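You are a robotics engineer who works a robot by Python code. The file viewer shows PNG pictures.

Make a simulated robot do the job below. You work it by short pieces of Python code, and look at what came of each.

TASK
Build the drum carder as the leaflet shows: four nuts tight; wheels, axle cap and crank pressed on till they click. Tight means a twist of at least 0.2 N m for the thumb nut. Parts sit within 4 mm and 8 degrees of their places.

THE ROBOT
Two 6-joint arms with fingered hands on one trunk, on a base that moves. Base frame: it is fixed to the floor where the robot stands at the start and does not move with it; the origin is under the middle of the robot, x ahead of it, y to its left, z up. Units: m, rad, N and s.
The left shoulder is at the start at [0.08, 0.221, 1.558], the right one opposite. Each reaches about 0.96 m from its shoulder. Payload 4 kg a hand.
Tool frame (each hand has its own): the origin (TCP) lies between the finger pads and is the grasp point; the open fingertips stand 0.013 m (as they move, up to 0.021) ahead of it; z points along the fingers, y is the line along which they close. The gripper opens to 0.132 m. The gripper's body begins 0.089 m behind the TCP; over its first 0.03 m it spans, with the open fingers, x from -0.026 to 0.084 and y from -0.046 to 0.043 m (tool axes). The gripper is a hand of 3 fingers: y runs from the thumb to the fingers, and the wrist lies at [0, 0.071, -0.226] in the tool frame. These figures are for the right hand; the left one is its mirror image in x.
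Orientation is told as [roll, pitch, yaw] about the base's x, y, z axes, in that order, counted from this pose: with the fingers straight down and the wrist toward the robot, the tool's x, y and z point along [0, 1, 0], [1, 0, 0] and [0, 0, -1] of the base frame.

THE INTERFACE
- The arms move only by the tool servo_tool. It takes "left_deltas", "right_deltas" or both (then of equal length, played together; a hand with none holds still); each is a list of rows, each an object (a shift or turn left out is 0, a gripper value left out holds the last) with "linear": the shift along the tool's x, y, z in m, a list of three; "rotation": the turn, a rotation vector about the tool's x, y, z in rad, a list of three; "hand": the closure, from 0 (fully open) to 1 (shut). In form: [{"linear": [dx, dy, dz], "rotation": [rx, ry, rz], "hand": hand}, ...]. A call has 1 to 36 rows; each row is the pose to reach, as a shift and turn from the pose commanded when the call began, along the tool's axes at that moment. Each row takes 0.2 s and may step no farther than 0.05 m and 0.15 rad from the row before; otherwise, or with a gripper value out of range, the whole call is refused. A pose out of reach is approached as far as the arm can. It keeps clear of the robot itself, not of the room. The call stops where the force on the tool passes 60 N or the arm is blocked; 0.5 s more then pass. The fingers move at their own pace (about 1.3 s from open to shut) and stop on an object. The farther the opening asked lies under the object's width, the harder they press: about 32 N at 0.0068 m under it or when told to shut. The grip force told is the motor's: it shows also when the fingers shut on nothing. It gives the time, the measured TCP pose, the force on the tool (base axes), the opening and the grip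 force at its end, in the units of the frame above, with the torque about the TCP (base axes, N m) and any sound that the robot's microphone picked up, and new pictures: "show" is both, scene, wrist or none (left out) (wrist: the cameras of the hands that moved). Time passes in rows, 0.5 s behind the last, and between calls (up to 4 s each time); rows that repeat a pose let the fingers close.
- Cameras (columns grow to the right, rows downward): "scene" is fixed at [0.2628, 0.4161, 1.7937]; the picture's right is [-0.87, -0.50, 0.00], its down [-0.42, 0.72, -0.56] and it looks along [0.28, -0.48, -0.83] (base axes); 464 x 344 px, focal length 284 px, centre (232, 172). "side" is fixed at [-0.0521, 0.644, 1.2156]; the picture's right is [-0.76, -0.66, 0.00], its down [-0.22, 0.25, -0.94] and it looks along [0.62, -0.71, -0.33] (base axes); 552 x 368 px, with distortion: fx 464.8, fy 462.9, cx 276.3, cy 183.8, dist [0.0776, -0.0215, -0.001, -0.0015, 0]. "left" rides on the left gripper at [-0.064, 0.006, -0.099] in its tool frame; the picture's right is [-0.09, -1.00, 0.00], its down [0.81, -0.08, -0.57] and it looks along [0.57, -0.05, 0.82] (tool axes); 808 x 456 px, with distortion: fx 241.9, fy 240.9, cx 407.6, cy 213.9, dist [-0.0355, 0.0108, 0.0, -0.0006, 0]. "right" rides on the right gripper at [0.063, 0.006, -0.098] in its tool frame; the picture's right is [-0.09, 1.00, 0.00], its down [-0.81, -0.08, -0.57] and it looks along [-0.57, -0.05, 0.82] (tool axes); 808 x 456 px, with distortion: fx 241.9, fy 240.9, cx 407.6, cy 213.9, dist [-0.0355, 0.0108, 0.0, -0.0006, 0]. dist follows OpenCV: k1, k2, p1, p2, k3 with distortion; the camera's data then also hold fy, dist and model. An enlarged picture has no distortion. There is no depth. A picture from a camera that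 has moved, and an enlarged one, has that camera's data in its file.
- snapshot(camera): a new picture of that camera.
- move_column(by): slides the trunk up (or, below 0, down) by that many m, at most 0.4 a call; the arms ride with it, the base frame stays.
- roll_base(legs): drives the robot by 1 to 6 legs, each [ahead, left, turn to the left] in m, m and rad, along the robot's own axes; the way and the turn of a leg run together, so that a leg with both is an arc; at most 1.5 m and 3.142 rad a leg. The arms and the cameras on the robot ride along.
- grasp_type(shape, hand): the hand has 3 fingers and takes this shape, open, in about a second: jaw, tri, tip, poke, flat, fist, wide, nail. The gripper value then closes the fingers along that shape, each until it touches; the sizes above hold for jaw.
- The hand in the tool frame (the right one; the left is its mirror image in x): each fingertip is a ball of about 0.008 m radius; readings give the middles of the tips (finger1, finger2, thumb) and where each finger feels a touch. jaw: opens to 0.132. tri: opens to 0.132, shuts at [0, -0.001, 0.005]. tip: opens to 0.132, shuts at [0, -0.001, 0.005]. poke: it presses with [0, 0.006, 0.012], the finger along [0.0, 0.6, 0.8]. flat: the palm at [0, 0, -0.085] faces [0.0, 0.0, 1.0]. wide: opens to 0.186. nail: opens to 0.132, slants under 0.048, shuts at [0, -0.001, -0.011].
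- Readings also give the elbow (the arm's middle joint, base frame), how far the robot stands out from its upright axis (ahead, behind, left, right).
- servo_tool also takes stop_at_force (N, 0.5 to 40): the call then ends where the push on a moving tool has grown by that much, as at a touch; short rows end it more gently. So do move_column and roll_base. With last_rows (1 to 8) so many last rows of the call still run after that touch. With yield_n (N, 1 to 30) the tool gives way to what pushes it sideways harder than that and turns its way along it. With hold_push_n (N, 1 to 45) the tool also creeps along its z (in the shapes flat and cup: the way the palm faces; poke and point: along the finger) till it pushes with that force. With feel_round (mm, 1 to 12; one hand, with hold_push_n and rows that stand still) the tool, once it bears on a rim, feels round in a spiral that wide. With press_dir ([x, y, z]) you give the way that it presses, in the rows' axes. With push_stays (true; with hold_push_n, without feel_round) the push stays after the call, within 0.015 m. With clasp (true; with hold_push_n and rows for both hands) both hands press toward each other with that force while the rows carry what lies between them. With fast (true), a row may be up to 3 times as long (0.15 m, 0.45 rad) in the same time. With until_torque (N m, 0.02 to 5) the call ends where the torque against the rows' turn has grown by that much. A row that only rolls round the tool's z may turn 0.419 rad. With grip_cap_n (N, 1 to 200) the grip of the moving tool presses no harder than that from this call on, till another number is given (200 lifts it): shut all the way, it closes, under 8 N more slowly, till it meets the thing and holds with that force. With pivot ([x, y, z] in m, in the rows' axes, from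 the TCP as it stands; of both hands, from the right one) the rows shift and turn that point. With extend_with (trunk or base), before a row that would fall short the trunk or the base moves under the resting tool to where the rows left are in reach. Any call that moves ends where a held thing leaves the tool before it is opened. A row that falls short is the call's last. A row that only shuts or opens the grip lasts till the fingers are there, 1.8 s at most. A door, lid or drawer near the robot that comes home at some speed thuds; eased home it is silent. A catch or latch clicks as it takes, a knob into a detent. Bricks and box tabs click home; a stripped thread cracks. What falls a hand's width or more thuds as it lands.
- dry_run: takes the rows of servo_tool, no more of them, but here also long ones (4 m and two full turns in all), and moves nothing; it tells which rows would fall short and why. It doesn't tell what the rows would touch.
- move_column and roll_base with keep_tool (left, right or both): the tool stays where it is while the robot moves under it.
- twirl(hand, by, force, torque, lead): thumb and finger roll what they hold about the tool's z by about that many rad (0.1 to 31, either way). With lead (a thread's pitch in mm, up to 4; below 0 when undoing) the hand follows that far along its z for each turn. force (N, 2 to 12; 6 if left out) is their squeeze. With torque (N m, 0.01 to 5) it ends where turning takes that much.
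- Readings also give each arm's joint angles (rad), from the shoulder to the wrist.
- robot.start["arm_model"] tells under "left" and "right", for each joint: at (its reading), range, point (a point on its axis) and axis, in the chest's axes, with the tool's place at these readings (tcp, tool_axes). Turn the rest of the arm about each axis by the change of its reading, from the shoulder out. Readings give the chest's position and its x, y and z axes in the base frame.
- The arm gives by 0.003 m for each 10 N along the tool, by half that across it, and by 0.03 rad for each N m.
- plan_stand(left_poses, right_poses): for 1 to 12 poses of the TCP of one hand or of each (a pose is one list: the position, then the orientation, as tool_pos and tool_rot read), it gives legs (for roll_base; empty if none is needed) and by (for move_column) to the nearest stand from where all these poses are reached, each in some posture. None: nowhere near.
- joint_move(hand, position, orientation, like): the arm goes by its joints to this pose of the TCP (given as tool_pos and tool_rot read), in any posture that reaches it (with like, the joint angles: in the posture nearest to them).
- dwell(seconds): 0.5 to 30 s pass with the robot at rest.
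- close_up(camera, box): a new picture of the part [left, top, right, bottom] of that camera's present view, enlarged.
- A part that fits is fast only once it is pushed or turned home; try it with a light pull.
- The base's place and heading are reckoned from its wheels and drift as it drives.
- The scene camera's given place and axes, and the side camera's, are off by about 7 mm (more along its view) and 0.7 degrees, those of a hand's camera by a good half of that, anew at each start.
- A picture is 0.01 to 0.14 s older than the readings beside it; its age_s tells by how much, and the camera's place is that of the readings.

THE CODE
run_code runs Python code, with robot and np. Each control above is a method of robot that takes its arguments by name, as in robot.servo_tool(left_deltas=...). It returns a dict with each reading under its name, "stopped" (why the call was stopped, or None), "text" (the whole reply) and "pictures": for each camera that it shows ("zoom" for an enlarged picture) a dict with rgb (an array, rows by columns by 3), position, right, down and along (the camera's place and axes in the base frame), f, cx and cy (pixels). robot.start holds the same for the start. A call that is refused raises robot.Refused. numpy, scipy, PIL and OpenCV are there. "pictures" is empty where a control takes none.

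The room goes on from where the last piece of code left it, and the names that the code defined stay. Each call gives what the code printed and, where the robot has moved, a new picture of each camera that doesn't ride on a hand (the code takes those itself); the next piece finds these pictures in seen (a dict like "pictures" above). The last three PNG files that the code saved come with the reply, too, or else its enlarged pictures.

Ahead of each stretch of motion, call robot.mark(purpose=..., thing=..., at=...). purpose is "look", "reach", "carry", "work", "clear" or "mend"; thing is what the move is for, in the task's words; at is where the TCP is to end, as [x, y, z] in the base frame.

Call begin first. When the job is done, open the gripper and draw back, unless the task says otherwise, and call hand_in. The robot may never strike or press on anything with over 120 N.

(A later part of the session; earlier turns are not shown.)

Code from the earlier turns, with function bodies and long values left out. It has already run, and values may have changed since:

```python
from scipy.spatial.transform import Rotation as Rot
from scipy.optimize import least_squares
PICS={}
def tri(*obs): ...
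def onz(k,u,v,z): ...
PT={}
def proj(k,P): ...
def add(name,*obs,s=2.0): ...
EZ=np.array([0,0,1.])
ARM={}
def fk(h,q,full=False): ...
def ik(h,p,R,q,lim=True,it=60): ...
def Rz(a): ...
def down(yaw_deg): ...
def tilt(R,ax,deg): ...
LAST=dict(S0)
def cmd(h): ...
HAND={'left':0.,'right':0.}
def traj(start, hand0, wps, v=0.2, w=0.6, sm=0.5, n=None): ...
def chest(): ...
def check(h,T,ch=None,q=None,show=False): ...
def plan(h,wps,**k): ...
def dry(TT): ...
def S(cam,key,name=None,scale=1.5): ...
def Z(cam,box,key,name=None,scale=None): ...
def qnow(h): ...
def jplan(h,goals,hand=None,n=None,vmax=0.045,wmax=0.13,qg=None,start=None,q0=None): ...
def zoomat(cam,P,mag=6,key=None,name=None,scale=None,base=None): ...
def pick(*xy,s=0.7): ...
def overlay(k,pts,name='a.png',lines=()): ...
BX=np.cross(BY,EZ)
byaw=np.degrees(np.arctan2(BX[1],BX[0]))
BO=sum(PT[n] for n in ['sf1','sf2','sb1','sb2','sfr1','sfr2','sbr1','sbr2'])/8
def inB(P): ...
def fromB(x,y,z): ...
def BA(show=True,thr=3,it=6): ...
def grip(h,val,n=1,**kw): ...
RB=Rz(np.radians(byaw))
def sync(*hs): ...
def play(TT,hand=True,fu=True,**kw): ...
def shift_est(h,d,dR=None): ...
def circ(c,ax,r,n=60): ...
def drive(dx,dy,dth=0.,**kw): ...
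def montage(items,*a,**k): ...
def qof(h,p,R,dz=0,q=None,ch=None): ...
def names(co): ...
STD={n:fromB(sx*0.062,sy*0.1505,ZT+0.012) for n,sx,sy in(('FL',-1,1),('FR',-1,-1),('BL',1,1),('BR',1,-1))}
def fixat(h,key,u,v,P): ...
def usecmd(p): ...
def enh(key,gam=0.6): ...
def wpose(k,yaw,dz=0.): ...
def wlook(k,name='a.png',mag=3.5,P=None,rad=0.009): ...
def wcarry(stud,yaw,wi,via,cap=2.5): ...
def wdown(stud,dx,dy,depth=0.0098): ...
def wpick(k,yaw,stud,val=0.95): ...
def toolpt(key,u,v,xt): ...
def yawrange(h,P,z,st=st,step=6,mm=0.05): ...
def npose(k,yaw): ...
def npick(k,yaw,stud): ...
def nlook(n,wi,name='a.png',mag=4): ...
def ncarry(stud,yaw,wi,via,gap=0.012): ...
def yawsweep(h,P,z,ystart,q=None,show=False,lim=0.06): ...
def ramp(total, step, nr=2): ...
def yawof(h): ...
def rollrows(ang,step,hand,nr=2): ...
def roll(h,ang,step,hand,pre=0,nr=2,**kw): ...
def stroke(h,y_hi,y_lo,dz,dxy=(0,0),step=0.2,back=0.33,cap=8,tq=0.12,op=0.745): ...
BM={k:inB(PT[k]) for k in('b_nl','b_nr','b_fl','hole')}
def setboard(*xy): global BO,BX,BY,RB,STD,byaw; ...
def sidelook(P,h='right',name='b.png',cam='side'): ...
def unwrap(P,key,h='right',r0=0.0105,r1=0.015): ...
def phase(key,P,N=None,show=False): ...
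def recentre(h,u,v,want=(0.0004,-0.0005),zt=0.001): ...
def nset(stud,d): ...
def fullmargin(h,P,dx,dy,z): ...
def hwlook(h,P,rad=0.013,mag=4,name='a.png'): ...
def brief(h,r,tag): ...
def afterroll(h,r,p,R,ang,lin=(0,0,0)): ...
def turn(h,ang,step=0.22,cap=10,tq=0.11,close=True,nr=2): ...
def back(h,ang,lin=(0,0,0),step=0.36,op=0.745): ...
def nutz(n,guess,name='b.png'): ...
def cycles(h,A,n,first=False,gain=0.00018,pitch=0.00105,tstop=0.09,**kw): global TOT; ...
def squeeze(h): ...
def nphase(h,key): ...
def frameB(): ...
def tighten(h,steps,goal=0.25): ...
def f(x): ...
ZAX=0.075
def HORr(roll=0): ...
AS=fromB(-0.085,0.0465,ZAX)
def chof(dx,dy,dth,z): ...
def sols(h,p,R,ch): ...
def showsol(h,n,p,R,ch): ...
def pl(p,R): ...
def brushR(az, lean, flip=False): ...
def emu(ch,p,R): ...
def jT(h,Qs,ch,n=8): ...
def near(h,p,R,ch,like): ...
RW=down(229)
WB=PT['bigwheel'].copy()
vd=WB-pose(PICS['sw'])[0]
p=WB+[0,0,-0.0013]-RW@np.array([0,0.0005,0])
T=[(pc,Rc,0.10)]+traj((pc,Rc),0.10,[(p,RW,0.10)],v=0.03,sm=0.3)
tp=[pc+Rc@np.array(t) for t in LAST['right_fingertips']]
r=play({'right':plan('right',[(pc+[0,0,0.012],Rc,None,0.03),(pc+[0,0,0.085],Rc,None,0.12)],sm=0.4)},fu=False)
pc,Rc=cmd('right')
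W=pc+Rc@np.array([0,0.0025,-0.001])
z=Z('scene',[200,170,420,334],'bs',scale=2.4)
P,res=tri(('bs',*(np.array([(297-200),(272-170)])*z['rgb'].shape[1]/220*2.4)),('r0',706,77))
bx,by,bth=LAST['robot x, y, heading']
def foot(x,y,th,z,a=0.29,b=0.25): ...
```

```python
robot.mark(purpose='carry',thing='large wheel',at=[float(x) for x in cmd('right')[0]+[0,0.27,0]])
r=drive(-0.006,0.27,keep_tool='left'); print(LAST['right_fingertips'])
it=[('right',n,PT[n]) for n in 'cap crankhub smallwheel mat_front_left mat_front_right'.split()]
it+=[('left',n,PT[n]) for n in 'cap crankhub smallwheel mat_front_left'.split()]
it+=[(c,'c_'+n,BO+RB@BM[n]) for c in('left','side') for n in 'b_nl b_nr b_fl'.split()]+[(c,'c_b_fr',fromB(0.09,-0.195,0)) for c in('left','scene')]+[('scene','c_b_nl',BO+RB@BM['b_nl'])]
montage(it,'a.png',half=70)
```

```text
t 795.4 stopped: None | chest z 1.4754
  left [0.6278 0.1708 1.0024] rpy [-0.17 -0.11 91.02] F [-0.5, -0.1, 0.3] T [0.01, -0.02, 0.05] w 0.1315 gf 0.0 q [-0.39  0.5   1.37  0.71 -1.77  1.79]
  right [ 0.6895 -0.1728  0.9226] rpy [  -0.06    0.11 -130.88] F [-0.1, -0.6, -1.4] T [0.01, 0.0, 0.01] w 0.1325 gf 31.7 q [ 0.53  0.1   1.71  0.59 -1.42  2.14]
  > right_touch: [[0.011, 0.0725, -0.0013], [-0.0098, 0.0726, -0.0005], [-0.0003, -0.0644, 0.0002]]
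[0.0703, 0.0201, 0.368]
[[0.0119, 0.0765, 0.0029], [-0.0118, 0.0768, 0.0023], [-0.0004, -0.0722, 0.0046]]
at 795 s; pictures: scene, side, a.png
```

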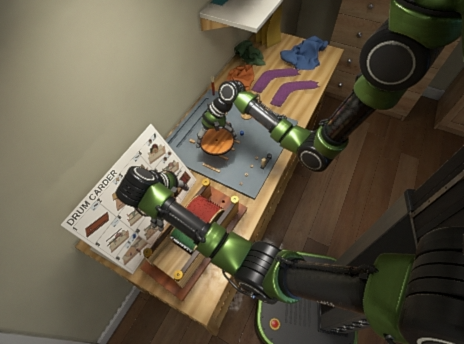

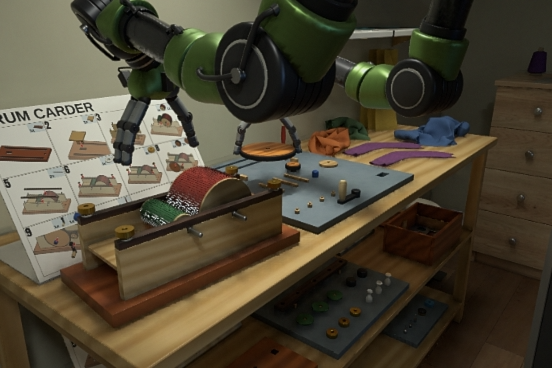

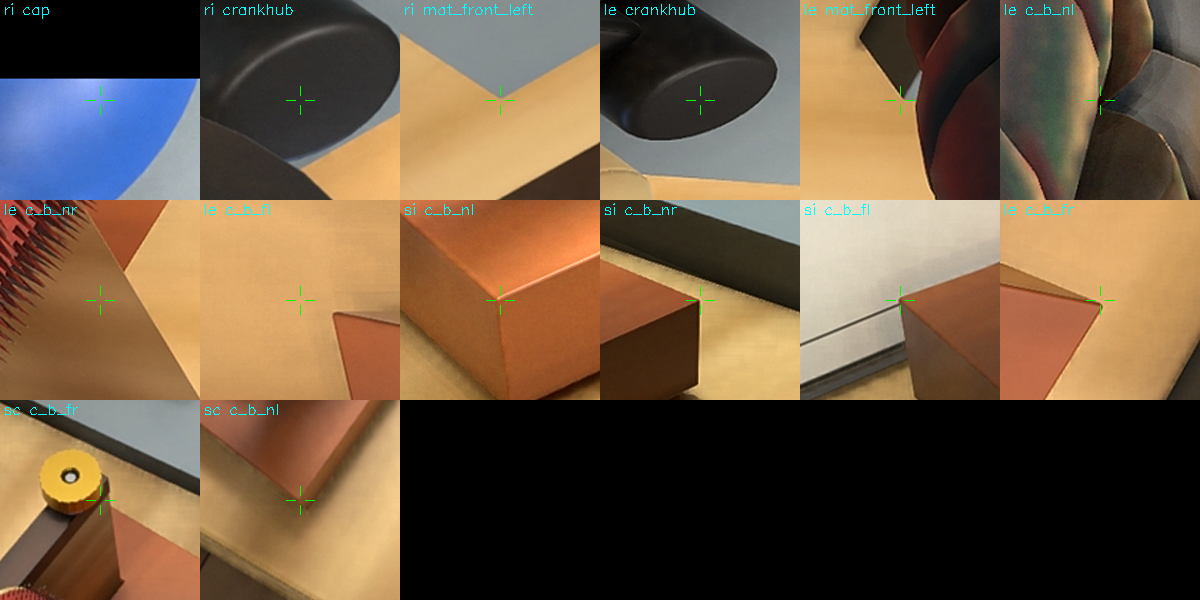

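```python
pick((501,98),(334,313),(498,299),(700,300),(900,300),(299,500),s=1.5); pick((308,88),(700,98),s=3)
add('c_b_fl',('l1x',314,70),s=3)
BA(); sync()
tS=fromB(-0.0985,0.0465,ZAX); tL=fromB(-0.0985,-0.0465,ZAX)
it=[(c,n,P) for c in('side','scene','left') for n,P in(('tS',tS),('tL',tL))]
it+=[(c,n,P) for c in('side',) for n,P in(('rS',fromB(-0.071,0.0465,ZAX)),('rL',fromB(-0.071,-0.0465,ZAX)))]
it+=[('left',n,P) for n,P in(('fS',fromB(0.075,0.0465,ZAX)),('fL',fromB(0.075,-0.0465,ZAX)))]
montage(it,'a.png',half=50)
```

```text
scene [-0.39 -0.48  0.35] [-2.4  2.  -0.2]
side [-0.02 -0.22 -0.27] [ 3.4 -1.4  3. ]
left [-0.2  -0.35 -0.19] [-3.9  1.5  8.2]
right [-0.19  0.55 -0.31] [  2.1   3.1 -12. ]
stand 1 [ 0.0027 -0.0031  0.0018]
stand 2 [ 0.0032 -0.0021  0.0003]
stand 3 [ 0.0029 -0.0026 -0.0013]
stand 4 [ 0.0034  0.0007 -0.004 ]
 view ('right', 4, np.float64(0.7329), np.float64(-0.2163), np.float64(1.02)) [-0.    0.05 -0.03] [0.2 0.  0.1]
 view ('left', 4, np.float64(0.6901), np.float64(0.1798), np.float64(1.0996)) [0.01 0.03 0.  ] [-0.1  0.  -0.4]
 view ('left', 3, np.float64(0.6912), np.float64(0.179), np.float64(1.1007)) [ 0.01 -0.01 -0.  ] [-0. -0. -0.]
rms 0.53
at 795 s; pictures: a.png
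```

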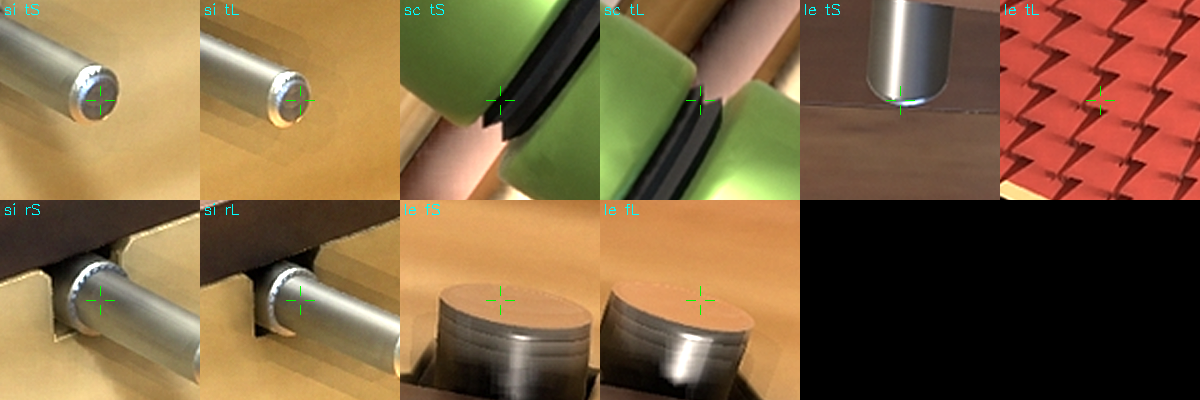

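```python
def boxd(P,lo,hi):
    d=np.maximum(np.maximum(np.array(lo)-P,P-np.array(hi)),0); return np.linalg.norm(d,axis=1)
def segd(P,a,b):
    d=b-a; s=np.clip((P-a)@d/(d@d),0,1); return np.linalg.norm(P-a-s[:,None]*d,axis=1)
EXTRA={}
def obst(P):
    B=(P-BO)@RB; o={}
    o['frame']=boxd(B,[-0.069,-0.165,0],[0.069,0.165,0.0925]); o['board']=boxd(B,[-0.09,-0.195,-0.03],[0.09,0.195,0])
    o['drum']=np.hypot(np.maximum(np.hypot(B[:,1]+0.0465,B[:,2]-ZAX)-0.064,0),np.maximum(np.abs(B[:,0])-0.052,0))
    o['nuts']=np.min([boxd(P,STD[n]-[.013,.013,0],STD[n]+[.013,.013,.017]) for n in STD],0)
    o['axles']=np.min([segd(B,np.array([-0.0945,s*0.0465,ZAX]),np.array([0.071,s*0.0465,ZAX]))-0.004 for s in(1,-1)],0)
    o['table']=boxd(P,[0.402,-1.1,0.7],[0.97,0.45,0.80]); o['mat']=boxd(P,[0.457,-0.534,0.8],[0.95,-0.06,0.8175])
    o['leaf']=np.hypot(np.maximum(-((P[:,0]-0.70)*0.876-(P[:,2]-0.8)*0.482),0),np.maximum(np.maximum(-0.035-P[:,1],P[:,1]-0.39),0))
    o['shelf']=boxd(P,[0.72,-1.2,1.1],[0.97,-0.54,1.185]); o['wall']=0.966-P[:,0]
    for k,(lo,hi) in EXTRA.items(): o[k]=boxd(P,lo,hi)
    return o
EXTRA['crank']=([0.484,-0.29,0.81],[0.507,-0.208,0.873])
def handpts(h,y):
    s=1 if h=='right' else -1; P=[];r=[]
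    for x,sg in((0.012,1),(-0.012,1),(0,-1)):
        for a,b,c in((y,0.004,0.0095),(max(y,0.3*y+0.032)+0.002,-0.02,0.012),(0.45*y+0.038,-0.05,0.014),(0.03,-0.085,0.016)): P.append([x,sg*a,b]); r.append(c)
    P+=[[0,0,-0.125],[0.07*s,0.006,-0.11],[0.07*s,0.006,-0.14],[0,0.03,-0.175],[0,0.071,-0.226]]; r+=[0.05,0.022,0.022,0.045,0.06]
    return np.array(P),np.array(r)
def armpts(h,q,ch=None):
    pc,Rc=ch or chest(); P=fk(h,q,True)[3]@Rc.T+pc; e,w=P[2],P[4]
    return np.array([P[1]+(e-P[1])*s for s in(0.4,0.7,1)]+[e+(w-e)*s for s in(0.25,0.5,0.75,1)]),np.array([0.06,0.07,0.085,0.06,0.05,0.05,0.06])
def clear(h,T,y,held=None,other=None,q=None,show=True,skip=()):
    pc,Rc=chest(); q=qnow(h) if q is None else q; H,r=handpts(h,y); best={}
    if held is not None: H=np.r_[H,held[0]]; r=np.r_[r,held[1]]
    for i,(p,R,_) in enumerate(T):
        q,e=ik(h,Rc.T@(p-pc),Rc.T@R,q,lim=False); A,ra=armpts(h,q); P=np.r_[p+H@R.T,A]; rr=np.r_[r,ra]; o=obst(P)
        if other is not None: o['other']=np.min(np.linalg.norm(P[:,None]-other[0][None],axis=2)-other[1][None],1)
        for k,d in o.items():
            d=d-rr
            if k not in skip and d.min()<best.get(k,(9,))[0]: best[k]=(round(d.min(),3),i,int(d.argmin()))
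    print(' clear',h,{k:v for k,v in sorted(best.items(),key=lambda t:t[1][0]) if v[0]<0.06})
def disc(c,r,t):
    a=np.linspace(0,2*np.pi,24,endpoint=False); P=np.array([[c[0]+r*np.cos(x),c[1]+r*np.sin(x),c[2]+z] for x in a for z in(0,t)]); return P,np.zeros(len(P))
def bodyof(h,p,R,y,q=None):
    q,e=qof(h,p,R,q=q); H,r=handpts(h,y); A,ra=armpts(h,q); return np.r_[p+H@R.T,A],np.r_[r,ra]
RBR=down(90+byaw-4.6); PBR=fromB(0.084,0,0.911-BO[2])
TL=plan('left',[(PBR+0.014*BX+[0,0,0.06],RBR,0.0),(PBR+0.011*BX,RBR,0.0,0.08)],v=0.15); check('left',TL); clear('left',TL,0.075)
wi=np.array([0.0003,0.0025,-0.0008]); RS=HORr(-40); ppre=tS-0.028*BX-RS@wi
qS=near('right',ppre-0.02*BX,RS,chest(),[-1.14,0.07,1.12,-1.32,-0.91,2.7]); print(qnow('right'),qS)
Rv=tilt(down(200),[np.cos(np.radians(125)),np.sin(np.radians(125)),0],-25)
TR=jplan('right',[qS,(ppre,RS)]); check('right',TR,show=True); clear('right',TR,0.077,held=disc(wi,0.069,0.013),other=bodyof('left',PBR,RBR,0.075))
```

```text
check left 8 rows; margin(row,joint) (np.float64(0.262), 1, 4) max dq 0.14 ik err 0.0 q end [-0.41  0.65  0.84  0.69 -1.58  1.44]
 clear left {'frame': (np.float64(0.01), 7, 8), 'axles': (np.float64(0.021), 7, 8), 'drum': (np.float64(0.023), 7, 10), 'nuts': (np.float64(0.05), 7, 9), 'leaf': (np.float64(0.058), 7, 4)}
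[ 0.531  0.099  1.71   0.59  -1.422  2.145] [-1.3161 -0.0033  1.2091 -1.271  -1.0726  2.7711]
    0 [ 0.688  -0.1649  0.9178] [ 0.5   0.11  1.69  0.56 -1.41  2.15] 0.0 elbow [ 0.3063 -0.1659  1.1066]
    1 [ 0.6821 -0.1467  0.9056] [ 0.43  0.1   1.67  0.49 -1.4   2.18] 0.0 elbow [ 0.3053 -0.1602  1.1063]
    2 [ 0.6711 -0.119   0.888 ] [ 0.31  0.09  1.64  0.37 -1.38  2.22] 0.0 elbow [ 0.3027 -0.1513  1.1058]
    3 [ 0.6585 -0.0928  0.8729] [ 0.18  0.09  1.6   0.24 -1.35  2.26] 0.0 elbow [ 0.299  -0.1427  1.1052]
    4 [ 0.6466 -0.0703  0.862 ] [ 0.07  0.08  1.57  0.13 -1.33  2.3 ] 0.0 elbow [ 0.2946 -0.1356  1.1047]
    5 [ 0.6345 -0.0485  0.8537] [-0.05  0.07  1.54  0.01 -1.31  2.34] 0.0 elbow [ 0.2894 -0.1291  1.1043]
    6 [ 0.623  -0.0279  0.8484] [-0.16  0.07  1.51 -0.11 -1.29  2.38] 0.0 elbow [ 0.2839 -0.1237  1.1038]
    7 [ 0.6127 -0.0089  0.8458] [-0.27  0.06  1.48 -0.22 -1.27  2.42] 0.0 elbow [ 0.2784 -0.1196  1.1035]
    8 [0.6021 0.0112 0.8453] [-0.38  0.05  1.46 -0.33 -1.25  2.45] 0.0 elbow [ 0.2725 -0.1162  1.1031]
    9 [0.5914 0.0316 0.8467] [-0.48  0.05  1.43 -0.43 -1.23  2.49] 0.0 elbow [ 0.2666 -0.1137  1.1027]
    10 [0.5807 0.0514 0.8494] [-0.58  0.04  1.4  -0.53 -1.21  2.52] 0.0 elbow [ 0.2612 -0.1121  1.1024]
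    11 [0.5684 0.0729 0.8535] [-0.68  0.03  1.38 -0.63 -1.19  2.55] 0.0 elbow [ 0.2557 -0.1111  1.1021]
    12 [0.5548 0.0949 0.8585] [-0.77  0.03  1.35 -0.72 -1.17  2.59] 0.0 elbow [ 0.2505 -0.1107  1.1018]
    13 [0.5402 0.1161 0.8639] [-0.86  0.02  1.33 -0.81 -1.16  2.62] 0.0 elbow [ 0.2458 -0.1109  1.1016]
    14 [0.5228 0.1384 0.8701] [-0.95  0.02  1.3  -0.91 -1.14  2.65] 0.0 elbow [ 0.2413 -0.1116  1.1013]
    15 [0.503  0.1604 0.8766] [-1.04  0.01  1.28 -0.99 -1.12  2.68] 0.0 elbow [ 0.237  -0.1128  1.1011]
    16 [0.482  0.1808 0.8828] [-1.12  0.01  1.26 -1.08 -1.11  2.71] 0.0 elbow [ 0.2334 -0.1141  1.1009]
    17 [0.4574 0.2011 0.8893] [-1.21  0.    1.24 -1.16 -1.09  2.73] 0.0 elbow [ 0.2299 -0.1159  1.1007]
    18 [0.4415 0.2161 0.8945] [-1.26 -0.    1.22 -1.24 -1.06  2.75] 0.0 elbow [ 0.228  -0.1184  1.1004]
    19 [0.4377 0.223  0.897 ] [-1.27 -0.01  1.22 -1.27 -1.04  2.76] 0.0 elbow [ 0.2277 -0.1203  1.1003]
    20 [0.4421 0.2237 0.8974] [-1.26 -0.01  1.22 -1.28 -1.02  2.75] 0.0 elbow [ 0.2282 -0.1213  1.1002]
 check right 21 rows; margin(row,joint) (np.float64(0.246), 19, 5) max dq 0.13 ik err 0.0 q end [-1.26 -0.01  1.22 -1.28 -1.02  2.75]
 clear right {'frame': (np.float64(-0.05), 11, 12), 'drum': (np.float64(-0.05), 7, 12), 'axles': (np.float64(-0.029), 10, 12), 'nuts': (np.float64(-0.025), 6, 12), 'other': (np.float64(-0.02), 8, 13), 'board': (np.float64(-0.012), 7, 9), 'table': (np.float64(-0.01), 7, 8), 'leaf': (np.float64(0.014), 3, 8), 'mat': (np.float64(0.023), 4, 58)}
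at 795 s; pictures: none, as the robot has not moved
```

```python
from math import comb
def bez(C,s):
    n=len(C)-1; B=np.array([comb(n,k)*s**k*(1-s)**(n-k) for k in range(n+1)]).T; return B@C
def optpath(h,q0,q1,y,held=None,other=None,gap=0.035,vias=None,N=22,skip=(),it=40,ch=None):
    pc,Rc=ch or chest(); H,r=handpts(h,y); a=ARM[h]
    if held is not None: H=np.r_[H,held[0][::2]]; r=np.r_[r,held[1][::2]+0.005]
    s=np.linspace(0,1,N); q0=np.array(q0); q1=np.array(q1)
    def ev(Q):
        PP=[];TC=[];RR=[];EL=[]
        for q in Q:
            p,R,A,P=fk(h,q,True); P=P@Rc.T+pc; p=Rc@p+pc; R=Rc@R; e,w=P[2],P[4]
            PP.append(np.r_[p+H@R.T,[e],[e+(w-e)*t for t in(0.33,0.66)]]); TC.append(p); RR.append(R); EL.append(Rc.T@(e-pc))
        PP=np.array(PP); rr=np.r_[r,0.085,0.06,0.05]; F=PP.reshape(-1,3); o=obst(F)
        if other is not None: o['other']=np.min(np.linalg.norm(F[:,None]-other[0][None],axis=2)-other[1][None],1)
        B=(F-pc)@Rc; o['body']=boxd(B,[-0.3,-0.11,-1.3],[-0.09,0.11,0.3])
        D=np.array([(d.reshape(len(Q),-1)-rr) for k,d in o.items() if k not in skip]).min(0)
        return np.array(TC),np.array(RR),D
    D0=ev([q0,q1])[2]; G=np.minimum(gap,np.minimum(D0[0][None]+0.25*s[:,None],D0[1][None]+0.25*(1-s[:,None])))
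    def f(x):
        Q=bez(np.r_[[q0],x.reshape(-1,6),[q1]],s); TC,RR,D=ev(Q)
        return np.r_[np.diff(TC,axis=0).ravel(),0.2*np.diff(RR,axis=0).ravel(),0.08*np.diff(Q,axis=0).ravel(),np.diff(TC,2,axis=0).ravel()*1.5,
                     4*np.maximum(G-D,0).ravel(),np.maximum(0.12-np.minimum(Q-a['lo'],a['hi']-Q),0).ravel()]
    C0=np.array([q0+(q1-q0)*t for t in(0.2,0.4,0.6,0.8)]) if vias is None else np.array(vias)
    sol=least_squares(f,C0.ravel(),max_nfev=it); C=np.r_[[q0],sol.x.reshape(-1,6),[q1]]
    TC,RR,D=ev(bez(C,s)); print(' opt cost',round(sol.cost,4),'len',np.linalg.norm(np.diff(TC,axis=0),axis=1).sum().round(3),'viol',np.maximum(G-D,0).max().round(3))
    return list(bez(C,np.linspace(0,1,40)))
def q2T(h,Q,tail=(),head=(),hand=None,vmax=0.045,wmax=0.13,k=2.5,hspan=(0,1),ch=None):
    # Q: dense joint path; head/tail: cartesian goals before/after it
    pc,Rc=ch or chest(); Q=[np.array(q) for q in Q]
    def cart(q,goals):
        out=[]; a,b=fk(h,q); ps,Rs=Rc@a+pc,Rc@b
        for g in goals:
            for p,R,_ in traj((ps,Rs),0,[g[:2]],v=0.03,w=0.2,sm=0.01): q,e=ik(h,Rc.T@(p-pc),Rc.T@R,q,lim=False); out.append((q,g[2] if len(g)>2 else 1))
            ps,Rs=g[:2]
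        return out
    L=[(q,1) for q in Q]+cart(Q[-1],tail)
    if head: L=[(qcmd(h),1)]+cart(qcmd(h),head)+L[1:]
    Qs=np.array([q for q,_ in L]); F=[fk(h,q) for q in Qs]
    T=np.cumsum([0]+[max(np.linalg.norm(f[0]-g[0])/vmax,Rot.from_matrix(f[1]@g[1].T).magnitude()/wmax,np.abs(a-b).max()/0.2,1e-6)/l[1] for f,g,a,b,l in zip(F[:-1],F[1:],Qs[:-1],Qs[1:],L[1:])])
    t=np.linspace(0,T[-1],int(T[-1]*20)+2); X=np.array([np.interp(t,T,Qs[:,j]) for j in range(6)]).T; kk=int(k*20)
    X=np.r_[np.repeat(X[:1],kk-1,0),X,np.repeat(X[-1:],kk-1,0)]; c=np.cumsum(np.r_[np.zeros((1,6)),X],0); X=(c[kk:]-c[:-kk])/kk
    N=int(np.ceil((len(X)-1)/20)); idx=np.round(np.arange(1,N+1)/N*(len(X)-1)).astype(int); out=[]; h1=HAND[h] if hand is None else hand
    for j,x in enumerate(X[idx]):
        a,b=fk(h,x); u=np.clip(((j+1)/N-hspan[0])/(hspan[1]-hspan[0]),0,1); out.append((Rc@a+pc,Rc@b,HAND[h]+(h1-HAND[h])*u))
    return out
def qcmd(h):
    p,R=cmd(h); return near(h,p,R,chest(),qnow(h))
import time; t0=time.time()
oth=bodyof('left',PBR,RBR,0.075); hd=disc(wi,0.069,0.013); q0=qcmd('right')
qS=near('right',ppre-0.012*BX,RS,chest(),qS)
v1=near('right',np.array([0.45,-0.10,0.97]),tilt(down(215),[1,0,0],20),chest(),q0); v2=near('right',np.array([0.40,0.08,0.96]),tilt(RS,[0,1,0],35),chest(),qS)
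print(v1,v2)
Q=optpath('right',q0,qS,0.077,held=hd,other=oth,vias=[0.5*(q0+v1),v1,v2,0.5*(v2+qS)]); print(time.time()-t0)
TR=q2T('right',Q,tail=[(ppre,RS,0.4)]); check('right',TR,show=True); clear('right',TR,0.077,held=hd,other=oth); dry({'right':TR,'left':TL})
```

```text
[ 0.7164 -0.5691  2.3348  0.8693 -1.4084  2.2995] [-1.1648 -0.5051  2.1847 -0.44   -1.1916  2.2486]
 opt cost 0.0176 len 0.557 viol 0.001
2.8907222747802734
    0 [ 0.6839 -0.1666  0.926 ] [ 0.51  0.08  1.74  0.58 -1.42  2.14] 0.0 elbow [ 0.2978 -0.1655  1.1049]
    1 [ 0.6673 -0.1526  0.9345] [ 0.46  0.02  1.84  0.54 -1.41  2.13] 0.0 elbow [ 0.2737 -0.1596  1.1012]
    2 [ 0.639  -0.1303  0.9498] [ 0.37 -0.09  1.99  0.46 -1.39  2.13] 0.0 elbow [ 0.2332 -0.1551  1.0987]
    3 [ 0.6085 -0.1065  0.9663] [ 0.25 -0.2   2.14  0.36 -1.34  2.13] 0.0 elbow [ 0.192  -0.1592  1.1006]
    4 [ 0.5787 -0.0836  0.9817] [ 0.11 -0.3   2.25  0.25 -1.29  2.16] 0.0 elbow [ 0.1583 -0.1736  1.106 ]
    5 [ 0.5481 -0.0603  0.9961] [-0.07 -0.39  2.33  0.12 -1.24  2.2 ] 0.0 elbow [ 0.1337 -0.1993  1.1139]
    6 [ 0.5205 -0.0386  1.0069] [-0.26 -0.45  2.39 -0.03 -1.21  2.27] 0.0 elbow [ 0.1245 -0.2311  1.1218]
    7 [ 0.4981 -0.0189  1.0123] [-0.45 -0.5   2.4  -0.17 -1.18  2.35] 0.0 elbow [ 0.1304 -0.2604  1.1277]
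    8 [0.4787 0.0025 1.0121] [-0.65 -0.52  2.39 -0.31 -1.17  2.43] 0.0 elbow [ 0.1491 -0.2839  1.1308]
    9 [0.4627 0.0258 1.0059] [-0.83 -0.51  2.33 -0.46 -1.16  2.51] 0.0 elbow [ 0.1746 -0.2952  1.1301]
    10 [0.4494 0.0515 0.9942] [-0.99 -0.48  2.24 -0.6  -1.16  2.58] 0.0 elbow [ 0.1998 -0.2923  1.1259]
    11 [0.4388 0.0778 0.9794] [-1.12 -0.43  2.12 -0.72 -1.16  2.63] 0.0 elbow [ 0.2184 -0.2779  1.1195]
    12 [0.4302 0.1068 0.9617] [-1.21 -0.37  1.97 -0.84 -1.16  2.67] 0.0 elbow [ 0.2299 -0.2535  1.1118]
    13 [0.4249 0.1365 0.9436] [-1.27 -0.28  1.8  -0.95 -1.15  2.7 ] 0.0 elbow [ 0.2339 -0.223   1.1049]
    14 [0.4237 0.1648 0.9273] [-1.3  -0.2   1.62 -1.05 -1.13  2.71] 0.0 elbow [ 0.2329 -0.1907  1.1004]
    15 [0.4262 0.194  0.912 ] [-1.3  -0.1   1.43 -1.15 -1.1   2.73] 0.0 elbow [ 0.23   -0.1561  1.0987]
    16 [0.4328 0.2146 0.9021] [-1.28 -0.04  1.28 -1.24 -1.06  2.75] 0.0 elbow [ 0.2281 -0.1317  1.0994]
    17 [0.4387 0.2232 0.8978] [-1.27 -0.01  1.22 -1.28 -1.03  2.75] 0.0 elbow [ 0.2279 -0.1217  1.1001]
    18 [0.4421 0.2237 0.8974] [-1.26 -0.01  1.22 -1.28 -1.02  2.75] 0.0 elbow [ 0.2282 -0.1213  1.1002]
 check right 19 rows; margin(row,joint) (np.float64(0.163), 7, 2) max dq 0.2 ik err 0.0 q end [-1.26 -0.01  1.22 -1.28 -1.02  2.75]
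 clear right {'board': (np.float64(0.024), 18, 48), 'axles': (np.float64(0.027), 18, 36), 'nuts': (np.float64(0.028), 6, 46), 'drum': (np.float64(0.031), 9, 8), 'table': (np.float64(0.031), 18, 48), 'other': (np.float64(0.037), 12, 14), 'frame': (np.float64(0.042), 4, 48)}
 dry: every row is in reach
left fingertips at the last pose, as now bent (base frame): [[0.677, 0.235, 0.906], [0.654, 0.238, 0.906], [0.644, 0.089, 0.907]]
right fingertips at the last pose, as now bent (base frame): [[0.437, 0.173, 0.957], [0.436, 0.158, 0.938], [0.446, 0.279, 0.851]]
at 795 s; pictures: scene, side
```

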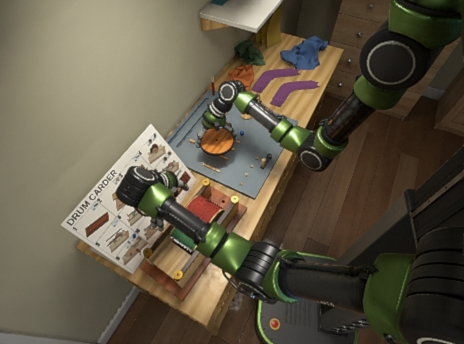

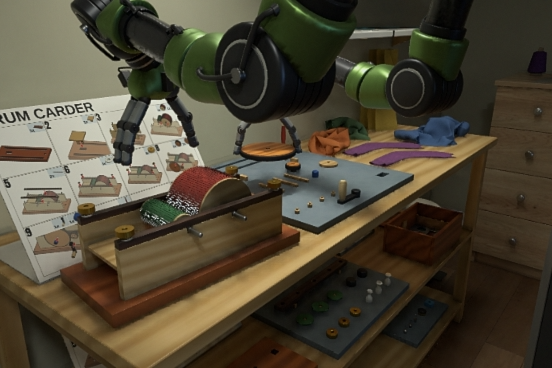

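```python
robot.mark(purpose='carry',thing='large wheel',at=[float(x) for x in ppre])
r=play({'right':TR,'left':TL}); print(LAST['right_fingertips'])
def wheelview(wi,rad,name=('a.png','b.png','c.png'),mags=(2.5,4,1)):
    pc,Rc=cmd('right'); W=pc+Rc@wi; L=[circ(W,Rc[:,2],rad),circ(W,Rc[:,2],0.005)]
    z=zoomat('side',W+0.01*BX,mag=mags[0],key='sw',scale=2); enh('sw',0.6); overlay('sw',{'':W,'t':tS,'tl':tL},name[0],L); print('side W',proj('sw',W).round(1))
    z=zoomat('left',W+0.03*BX,mag=mags[1],key='lw',scale=1.4)
    if z is not None: enh('lw',0.6); overlay('lw',{'':W+Rc[:,2]*0.0125,'t':tS},name[1],[circ(W+Rc[:,2]*0.0125,Rc[:,2],rad)])
    z=S('right','hw',scale=1.4); usecmd(z); enh('hw',0.7); overlay('hw',{'':W,'FL':STD['FL']+[0,0,0.0164],'FR':STD['FR']+[0,0,0.0164]},name[2],L)
wheelview(wi,0.065)
```

```text
t 799.8 stopped: None | chest z 1.4768
  right [0.4412 0.2256 0.8989] rpy [ 89.84 -39.94 -93.8 ] F [0.3, -0.5, -1.9] T [0.03, 0.0, -0.01] w 0.1326 gf 31.6 q [-1.26 -0.01  1.22 -1.28 -1.03  2.75]
  left [0.6581 0.1615 0.9113] rpy [-0.06 -0.11 81.59] F [0.1, 0.2, -0.1] T [0.03, 0.0, 0.02] w 0.1315 gf 0.1 q [-0.41  0.64  0.87  0.69 -1.58  1.45]
  > right_touch: [[0.0108, 0.0707, -0.0008], [-0.0111, 0.0719, 0.0007], [-0.0004, -0.0644, 0.0016]]
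  > left joints allow a turn about the tool's z of: [0.524, -1.396]
  > right joints allow a turn about the tool's z of: [0.175, -2.094]
[[0.0115, 0.0771, 0.0047], [-0.0118, 0.0768, 0.0023], [0.0001, -0.0722, 0.0042]]
side W [568.  382.7]
at 800 s; pictures: scene, side, a.png, b.png, c.png
```

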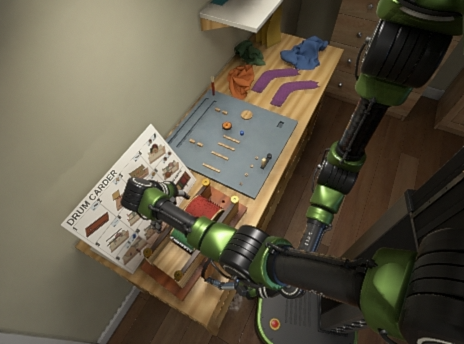

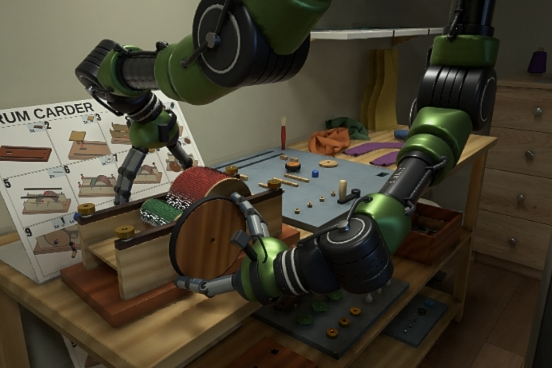

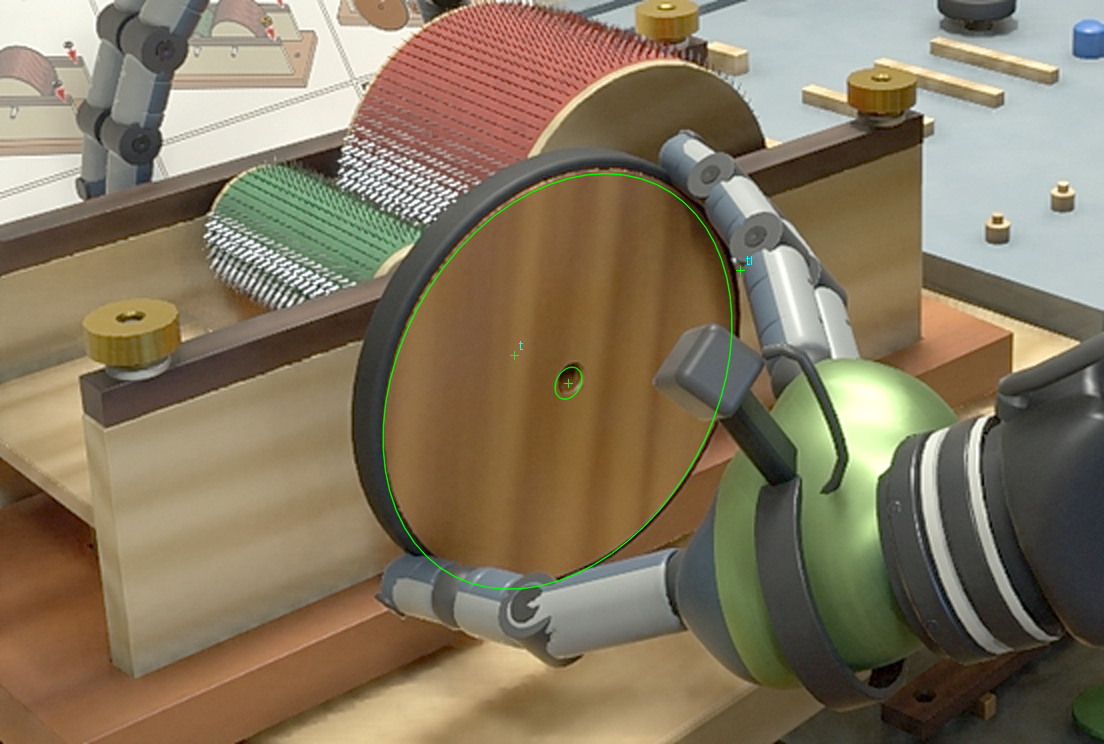

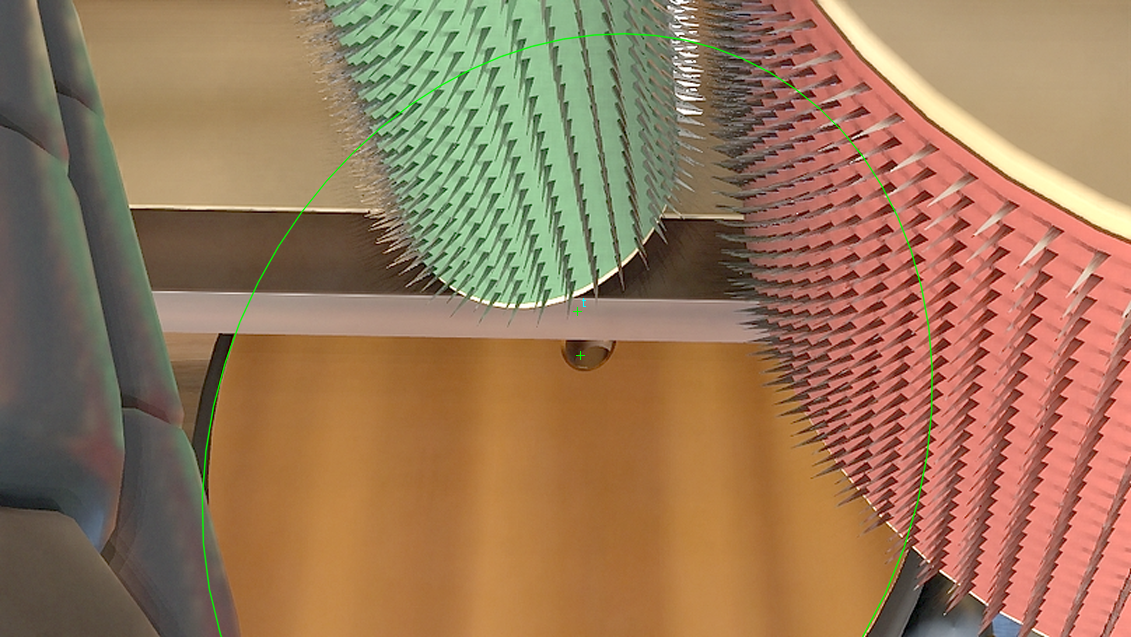

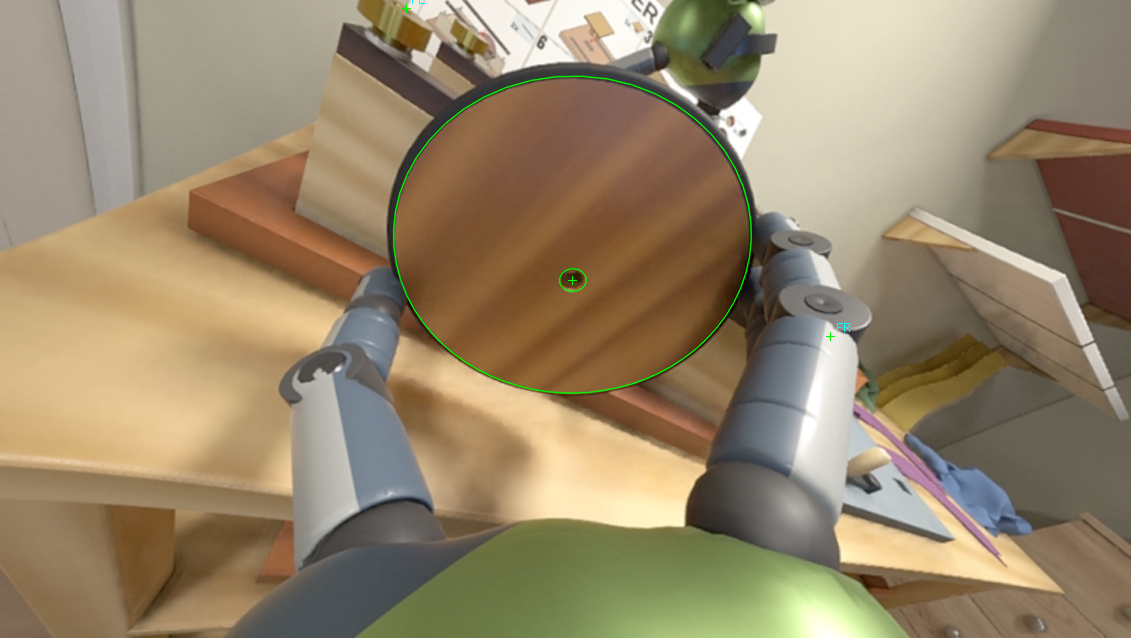

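```python
robot.mark(purpose='work',thing='side wall (steady the carder)',at=[float(x) for x in PBR])
pc,Rc=cmd('left')
r=play({'left':plan('left',[(PBR+0.003*BX,RBR,None,0.02),(PBR-0.005*BX,RBR,None,0.008)],sm=0.2)},fu=False,stop_at_force=2.5); print('B',inB(cmd('left')[0]))
pc,Rc=cmd('right'); W=pc+Rc@wi
it=[('left','bore',W+Rc[:,2]*0.0125),('left','fS',fromB(0.0745,0.0465,ZAX)),('left','fL',fromB(0.0745,-0.0465,ZAX))]+[('left',n,STD[n]+[0,0,0.0164]) for n in STD]
it+=[('side','bore',W)]+[('side',n,STD[n]+[0,0,0.0164]) for n in STD]+[('right','bore',W),('right','b_nl',BO+RB@BM['b_nl']),('right','wl',fromB(-0.069,0.165,0)),('right','rl',fromB(-0.069,0.165,0.0922)),('side','wl',fromB(-0.069,0.165,0)),('side','rl',fromB(-0.069,0.165,0.0922))]
montage(it,'a.png',half=60); S('left','lv',name='b.png',scale=1.4)
```

```text
t 801.8 stopped: stopped in row 8 (right hand): the held thing left the tool; the commanded pose is now the measured one | chest z 1.4768
  left [0.6464 0.1624 0.9117] rpy [ 0.   -0.23 81.87] F [-0.3, 0.0, -0.4] T [0.02, 0.01, -0.02] w 0.131 gf 0.2 q [-0.41  0.59  0.95  0.69 -1.61  1.48]
  > left joints allow a turn about the tool's z of: [0.873, -1.396]
  > stopped in row 8 (right hand): the held thing left the tool; the commanded pose is now the measured one
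  (resynced)
B [0.0822 0.0006 0.0874]
at 803 s; pictures: scene, side, a.png, b.png
```

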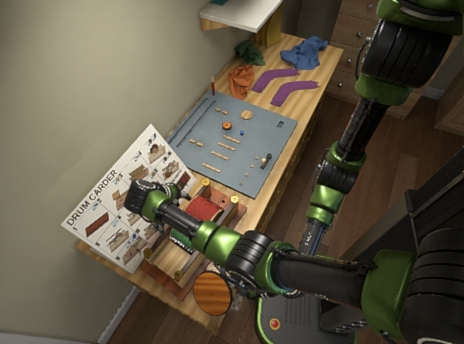

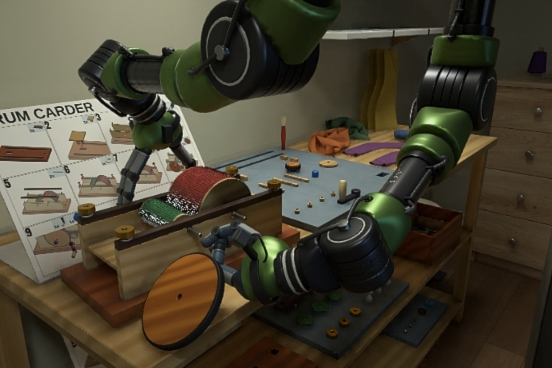

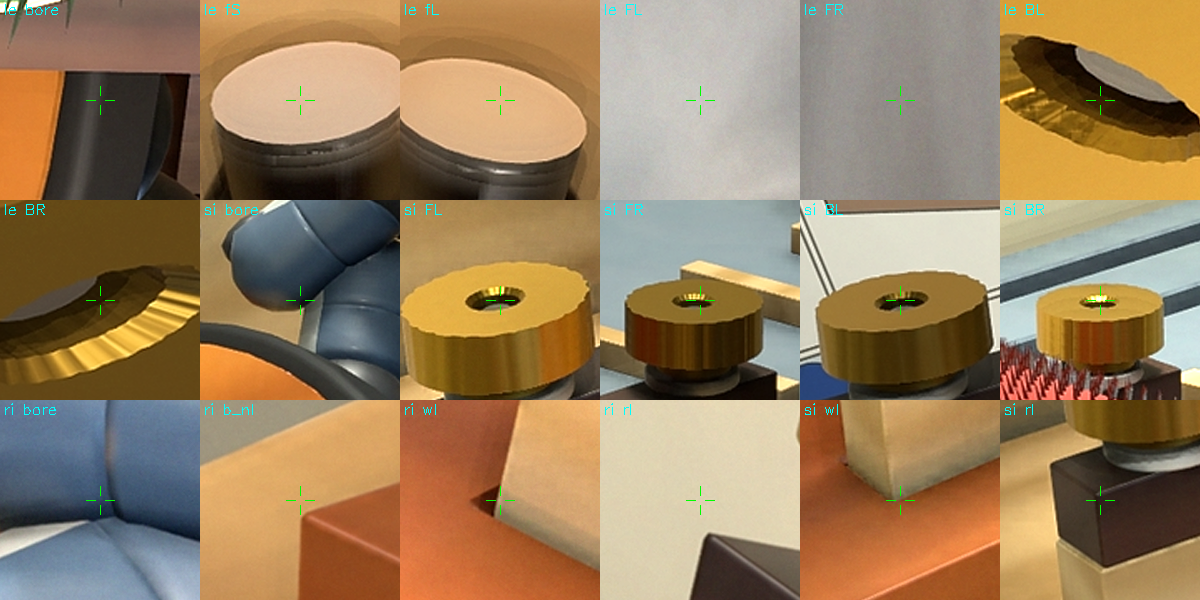

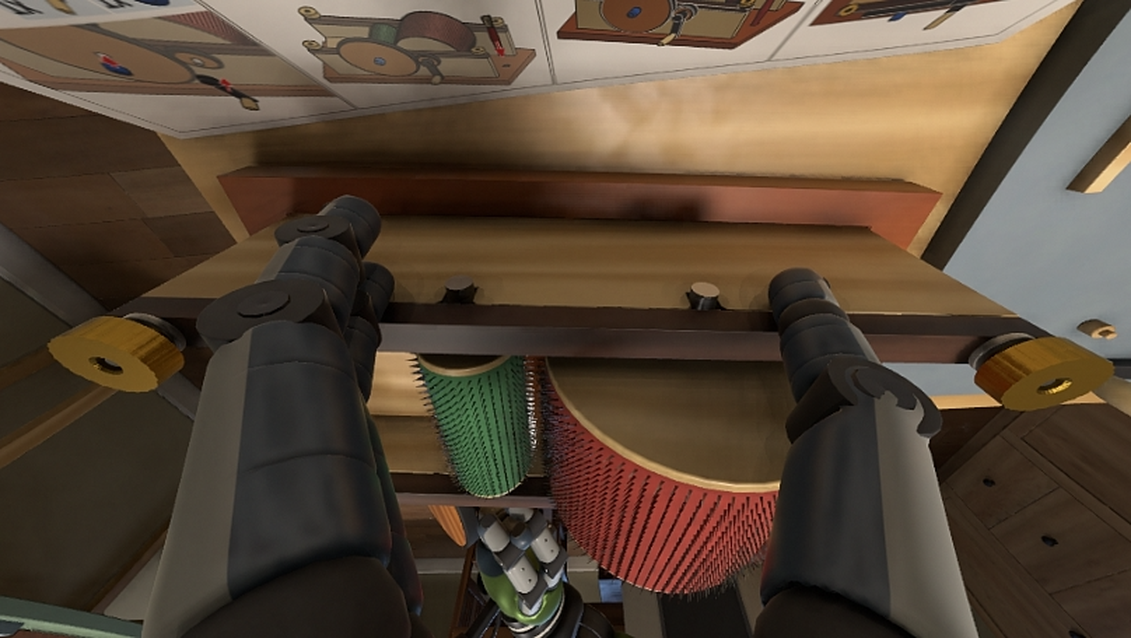

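```python
S('side','sd',name='a.png',scale=2); S('scene','sc',name='b.png',scale=2); S('right','hw',name='c.png',scale=1.3)
```

```text
at 807 s; pictures: a.png, b.png, c.png
```

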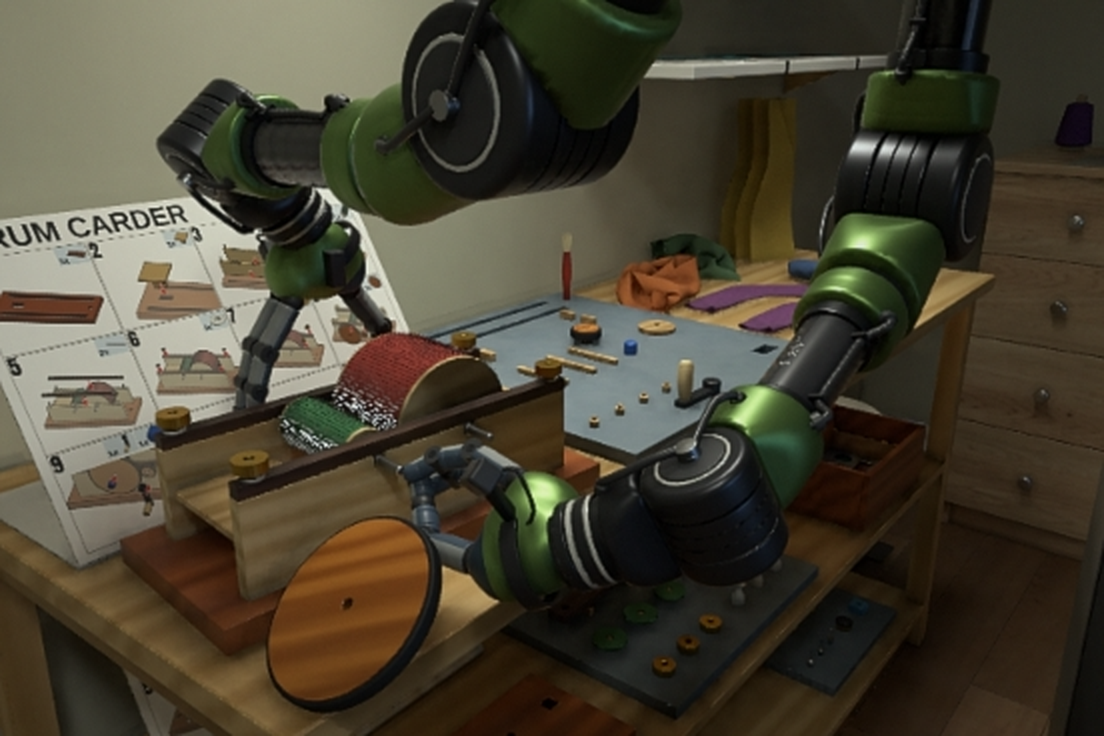

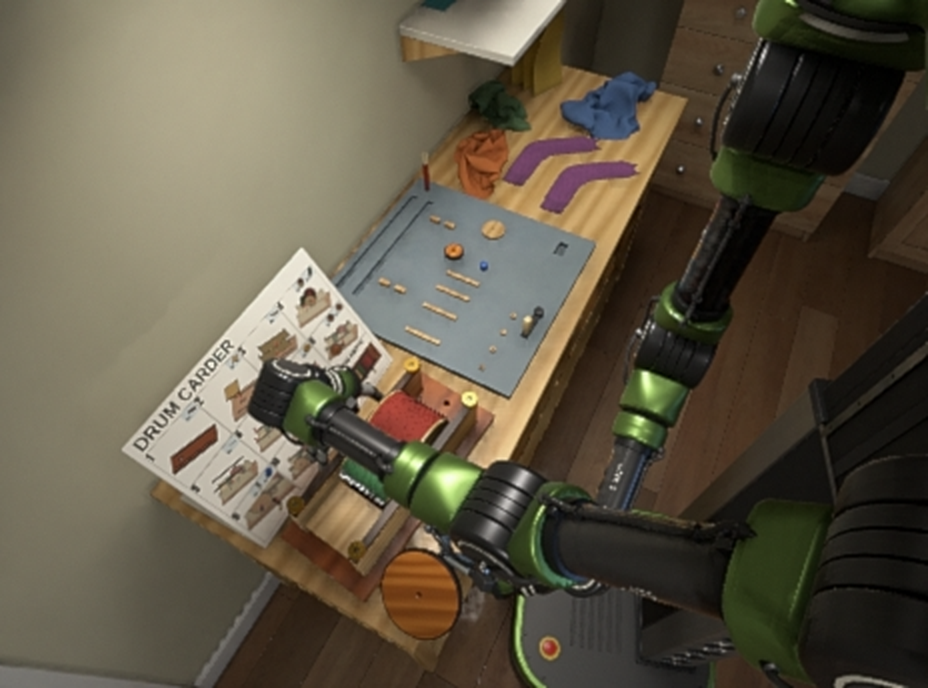

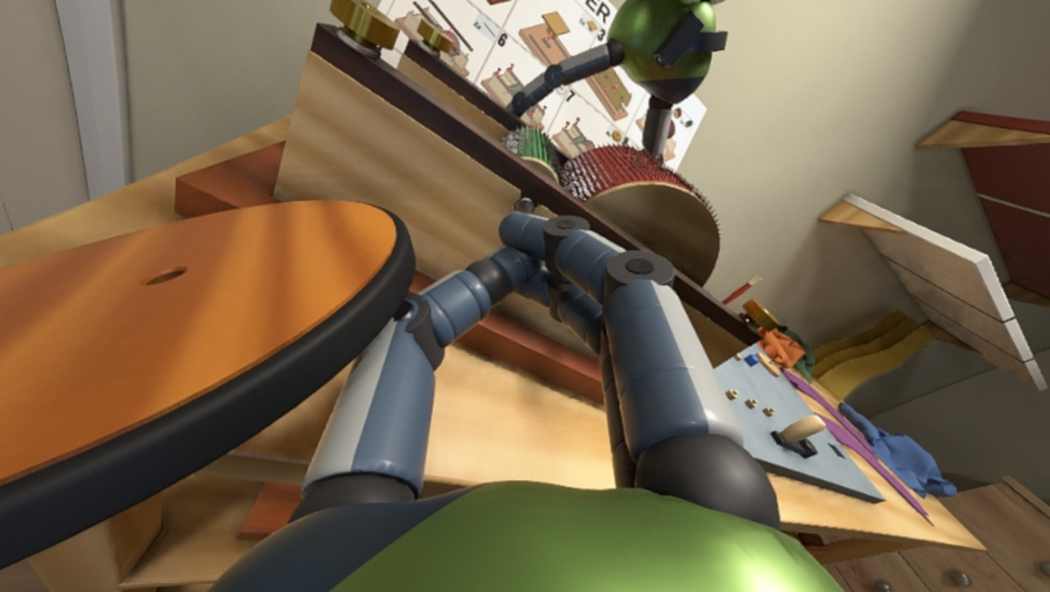

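```python
def fitdisc(cen,rim,c0,n0,rad=0.065,show=True):
    def f(x):
        c=x[:3]; n=x[3:]/np.linalg.norm(x[3:]); r=[(np.linalg.norm(x[3:])-1)*100]
        for k,u,v in cen: r+=list((proj(k,c)-[u,v])/1.5)
        for k,pts in rim.items():
            C=np.array([proj(k,P) for P in circ(c,n,rad,120)])
            for u,v in pts:
                a,b=C[:-1],C[1:]; d=b-a; s=np.clip(((np.array([u,v])-a)*d).sum(1)/(d*d).sum(1),0,1); r.append(np.linalg.norm(a+s[:,None]*d-[u,v],axis=1).min()/3)
        return np.array(r)
    s=least_squares(f,np.r_[c0,n0],x_scale=[0.001]*3+[0.01]*3,max_nfev=25); n=s.x[3:]/np.linalg.norm(s.x[3:])
    if show: print('disc',s.x[:3].round(4),n.round(3),'res',np.abs(s.fun).max().round(1))
    return s.x[:3],n
S('side','sd_b',scale=2); S('scene','sc_b',scale=2); S('right','hw_b',scale=1.3)
cW,nW=fitdisc([('sd',347,603),('sc',419,595),('hw',166,276)],
 {'sd':[(270,650),(290,583),(330,540),(380,518),(429,570),(385,665),(310,701)],'sc':[(382,580),(413,549),(458,590),(432,638)],'hw':[(100,237),(310,200),(396,230),(330,320),(200,400)]},[0.41,0.325,0.857],[0,0.7,0.7])
dn=-(EZ-nW*nW[2]); dn/=np.linalg.norm(dn); print('low point',cW-0.0125*nW+0.068*dn,'top',cW-0.069*dn,'tilt',np.degrees(np.arccos(nW[2])))
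print('edge',[onz('sd',u,v,0.8).round(3) for u,v in[(480,617),(320,735),(700,470),(0,527),(150,668),(200,715)]],[onz('sc',u,v,0.8).round(3) for u,v in[(415,660),(520,440),(300,580),(152,490)]])
print(cmd('right'),LAST['right_force'])
for k,n in(('sd_b','a.png'),('sc_b','b.png'),('hw_b','c.png')): overlay(k,{'':cW},n,[circ(cW,nW,0.065)])
```

```text
disc [0.4118 0.3191 0.8538] [0.08  0.612 0.787] res 1.5
low point [0.4177 0.3645 0.802 ] top [0.4047 0.2652 0.8963] tilt 38.07964457160295
edge [array([0.391, 0.216, 0.8  ]), array([0.377, 0.37 , 0.8  ]), array([ 0.408, -0.117,  0.8  ]), array([0.814, 0.395, 0.8  ]), array([0.522, 0.407, 0.8  ]), array([0.451, 0.409, 0.8  ])] [array([0.377, 0.395, 0.8  ]), array([ 0.403, -0.01 ,  0.8  ]), array([0.605, 0.392, 0.8  ]), array([0.934, 0.406, 0.8  ])]
(array([0.4417, 0.2246, 0.8982]), array([[ 0.0438, -0.0506,  0.9978],
       [ 0.6409, -0.7647, -0.0669],
       [ 0.7664,  0.6424, -0.0011]])) [0.5, -0.4, -0.2]
at 811 s; pictures: a.png, b.png, c.png
```

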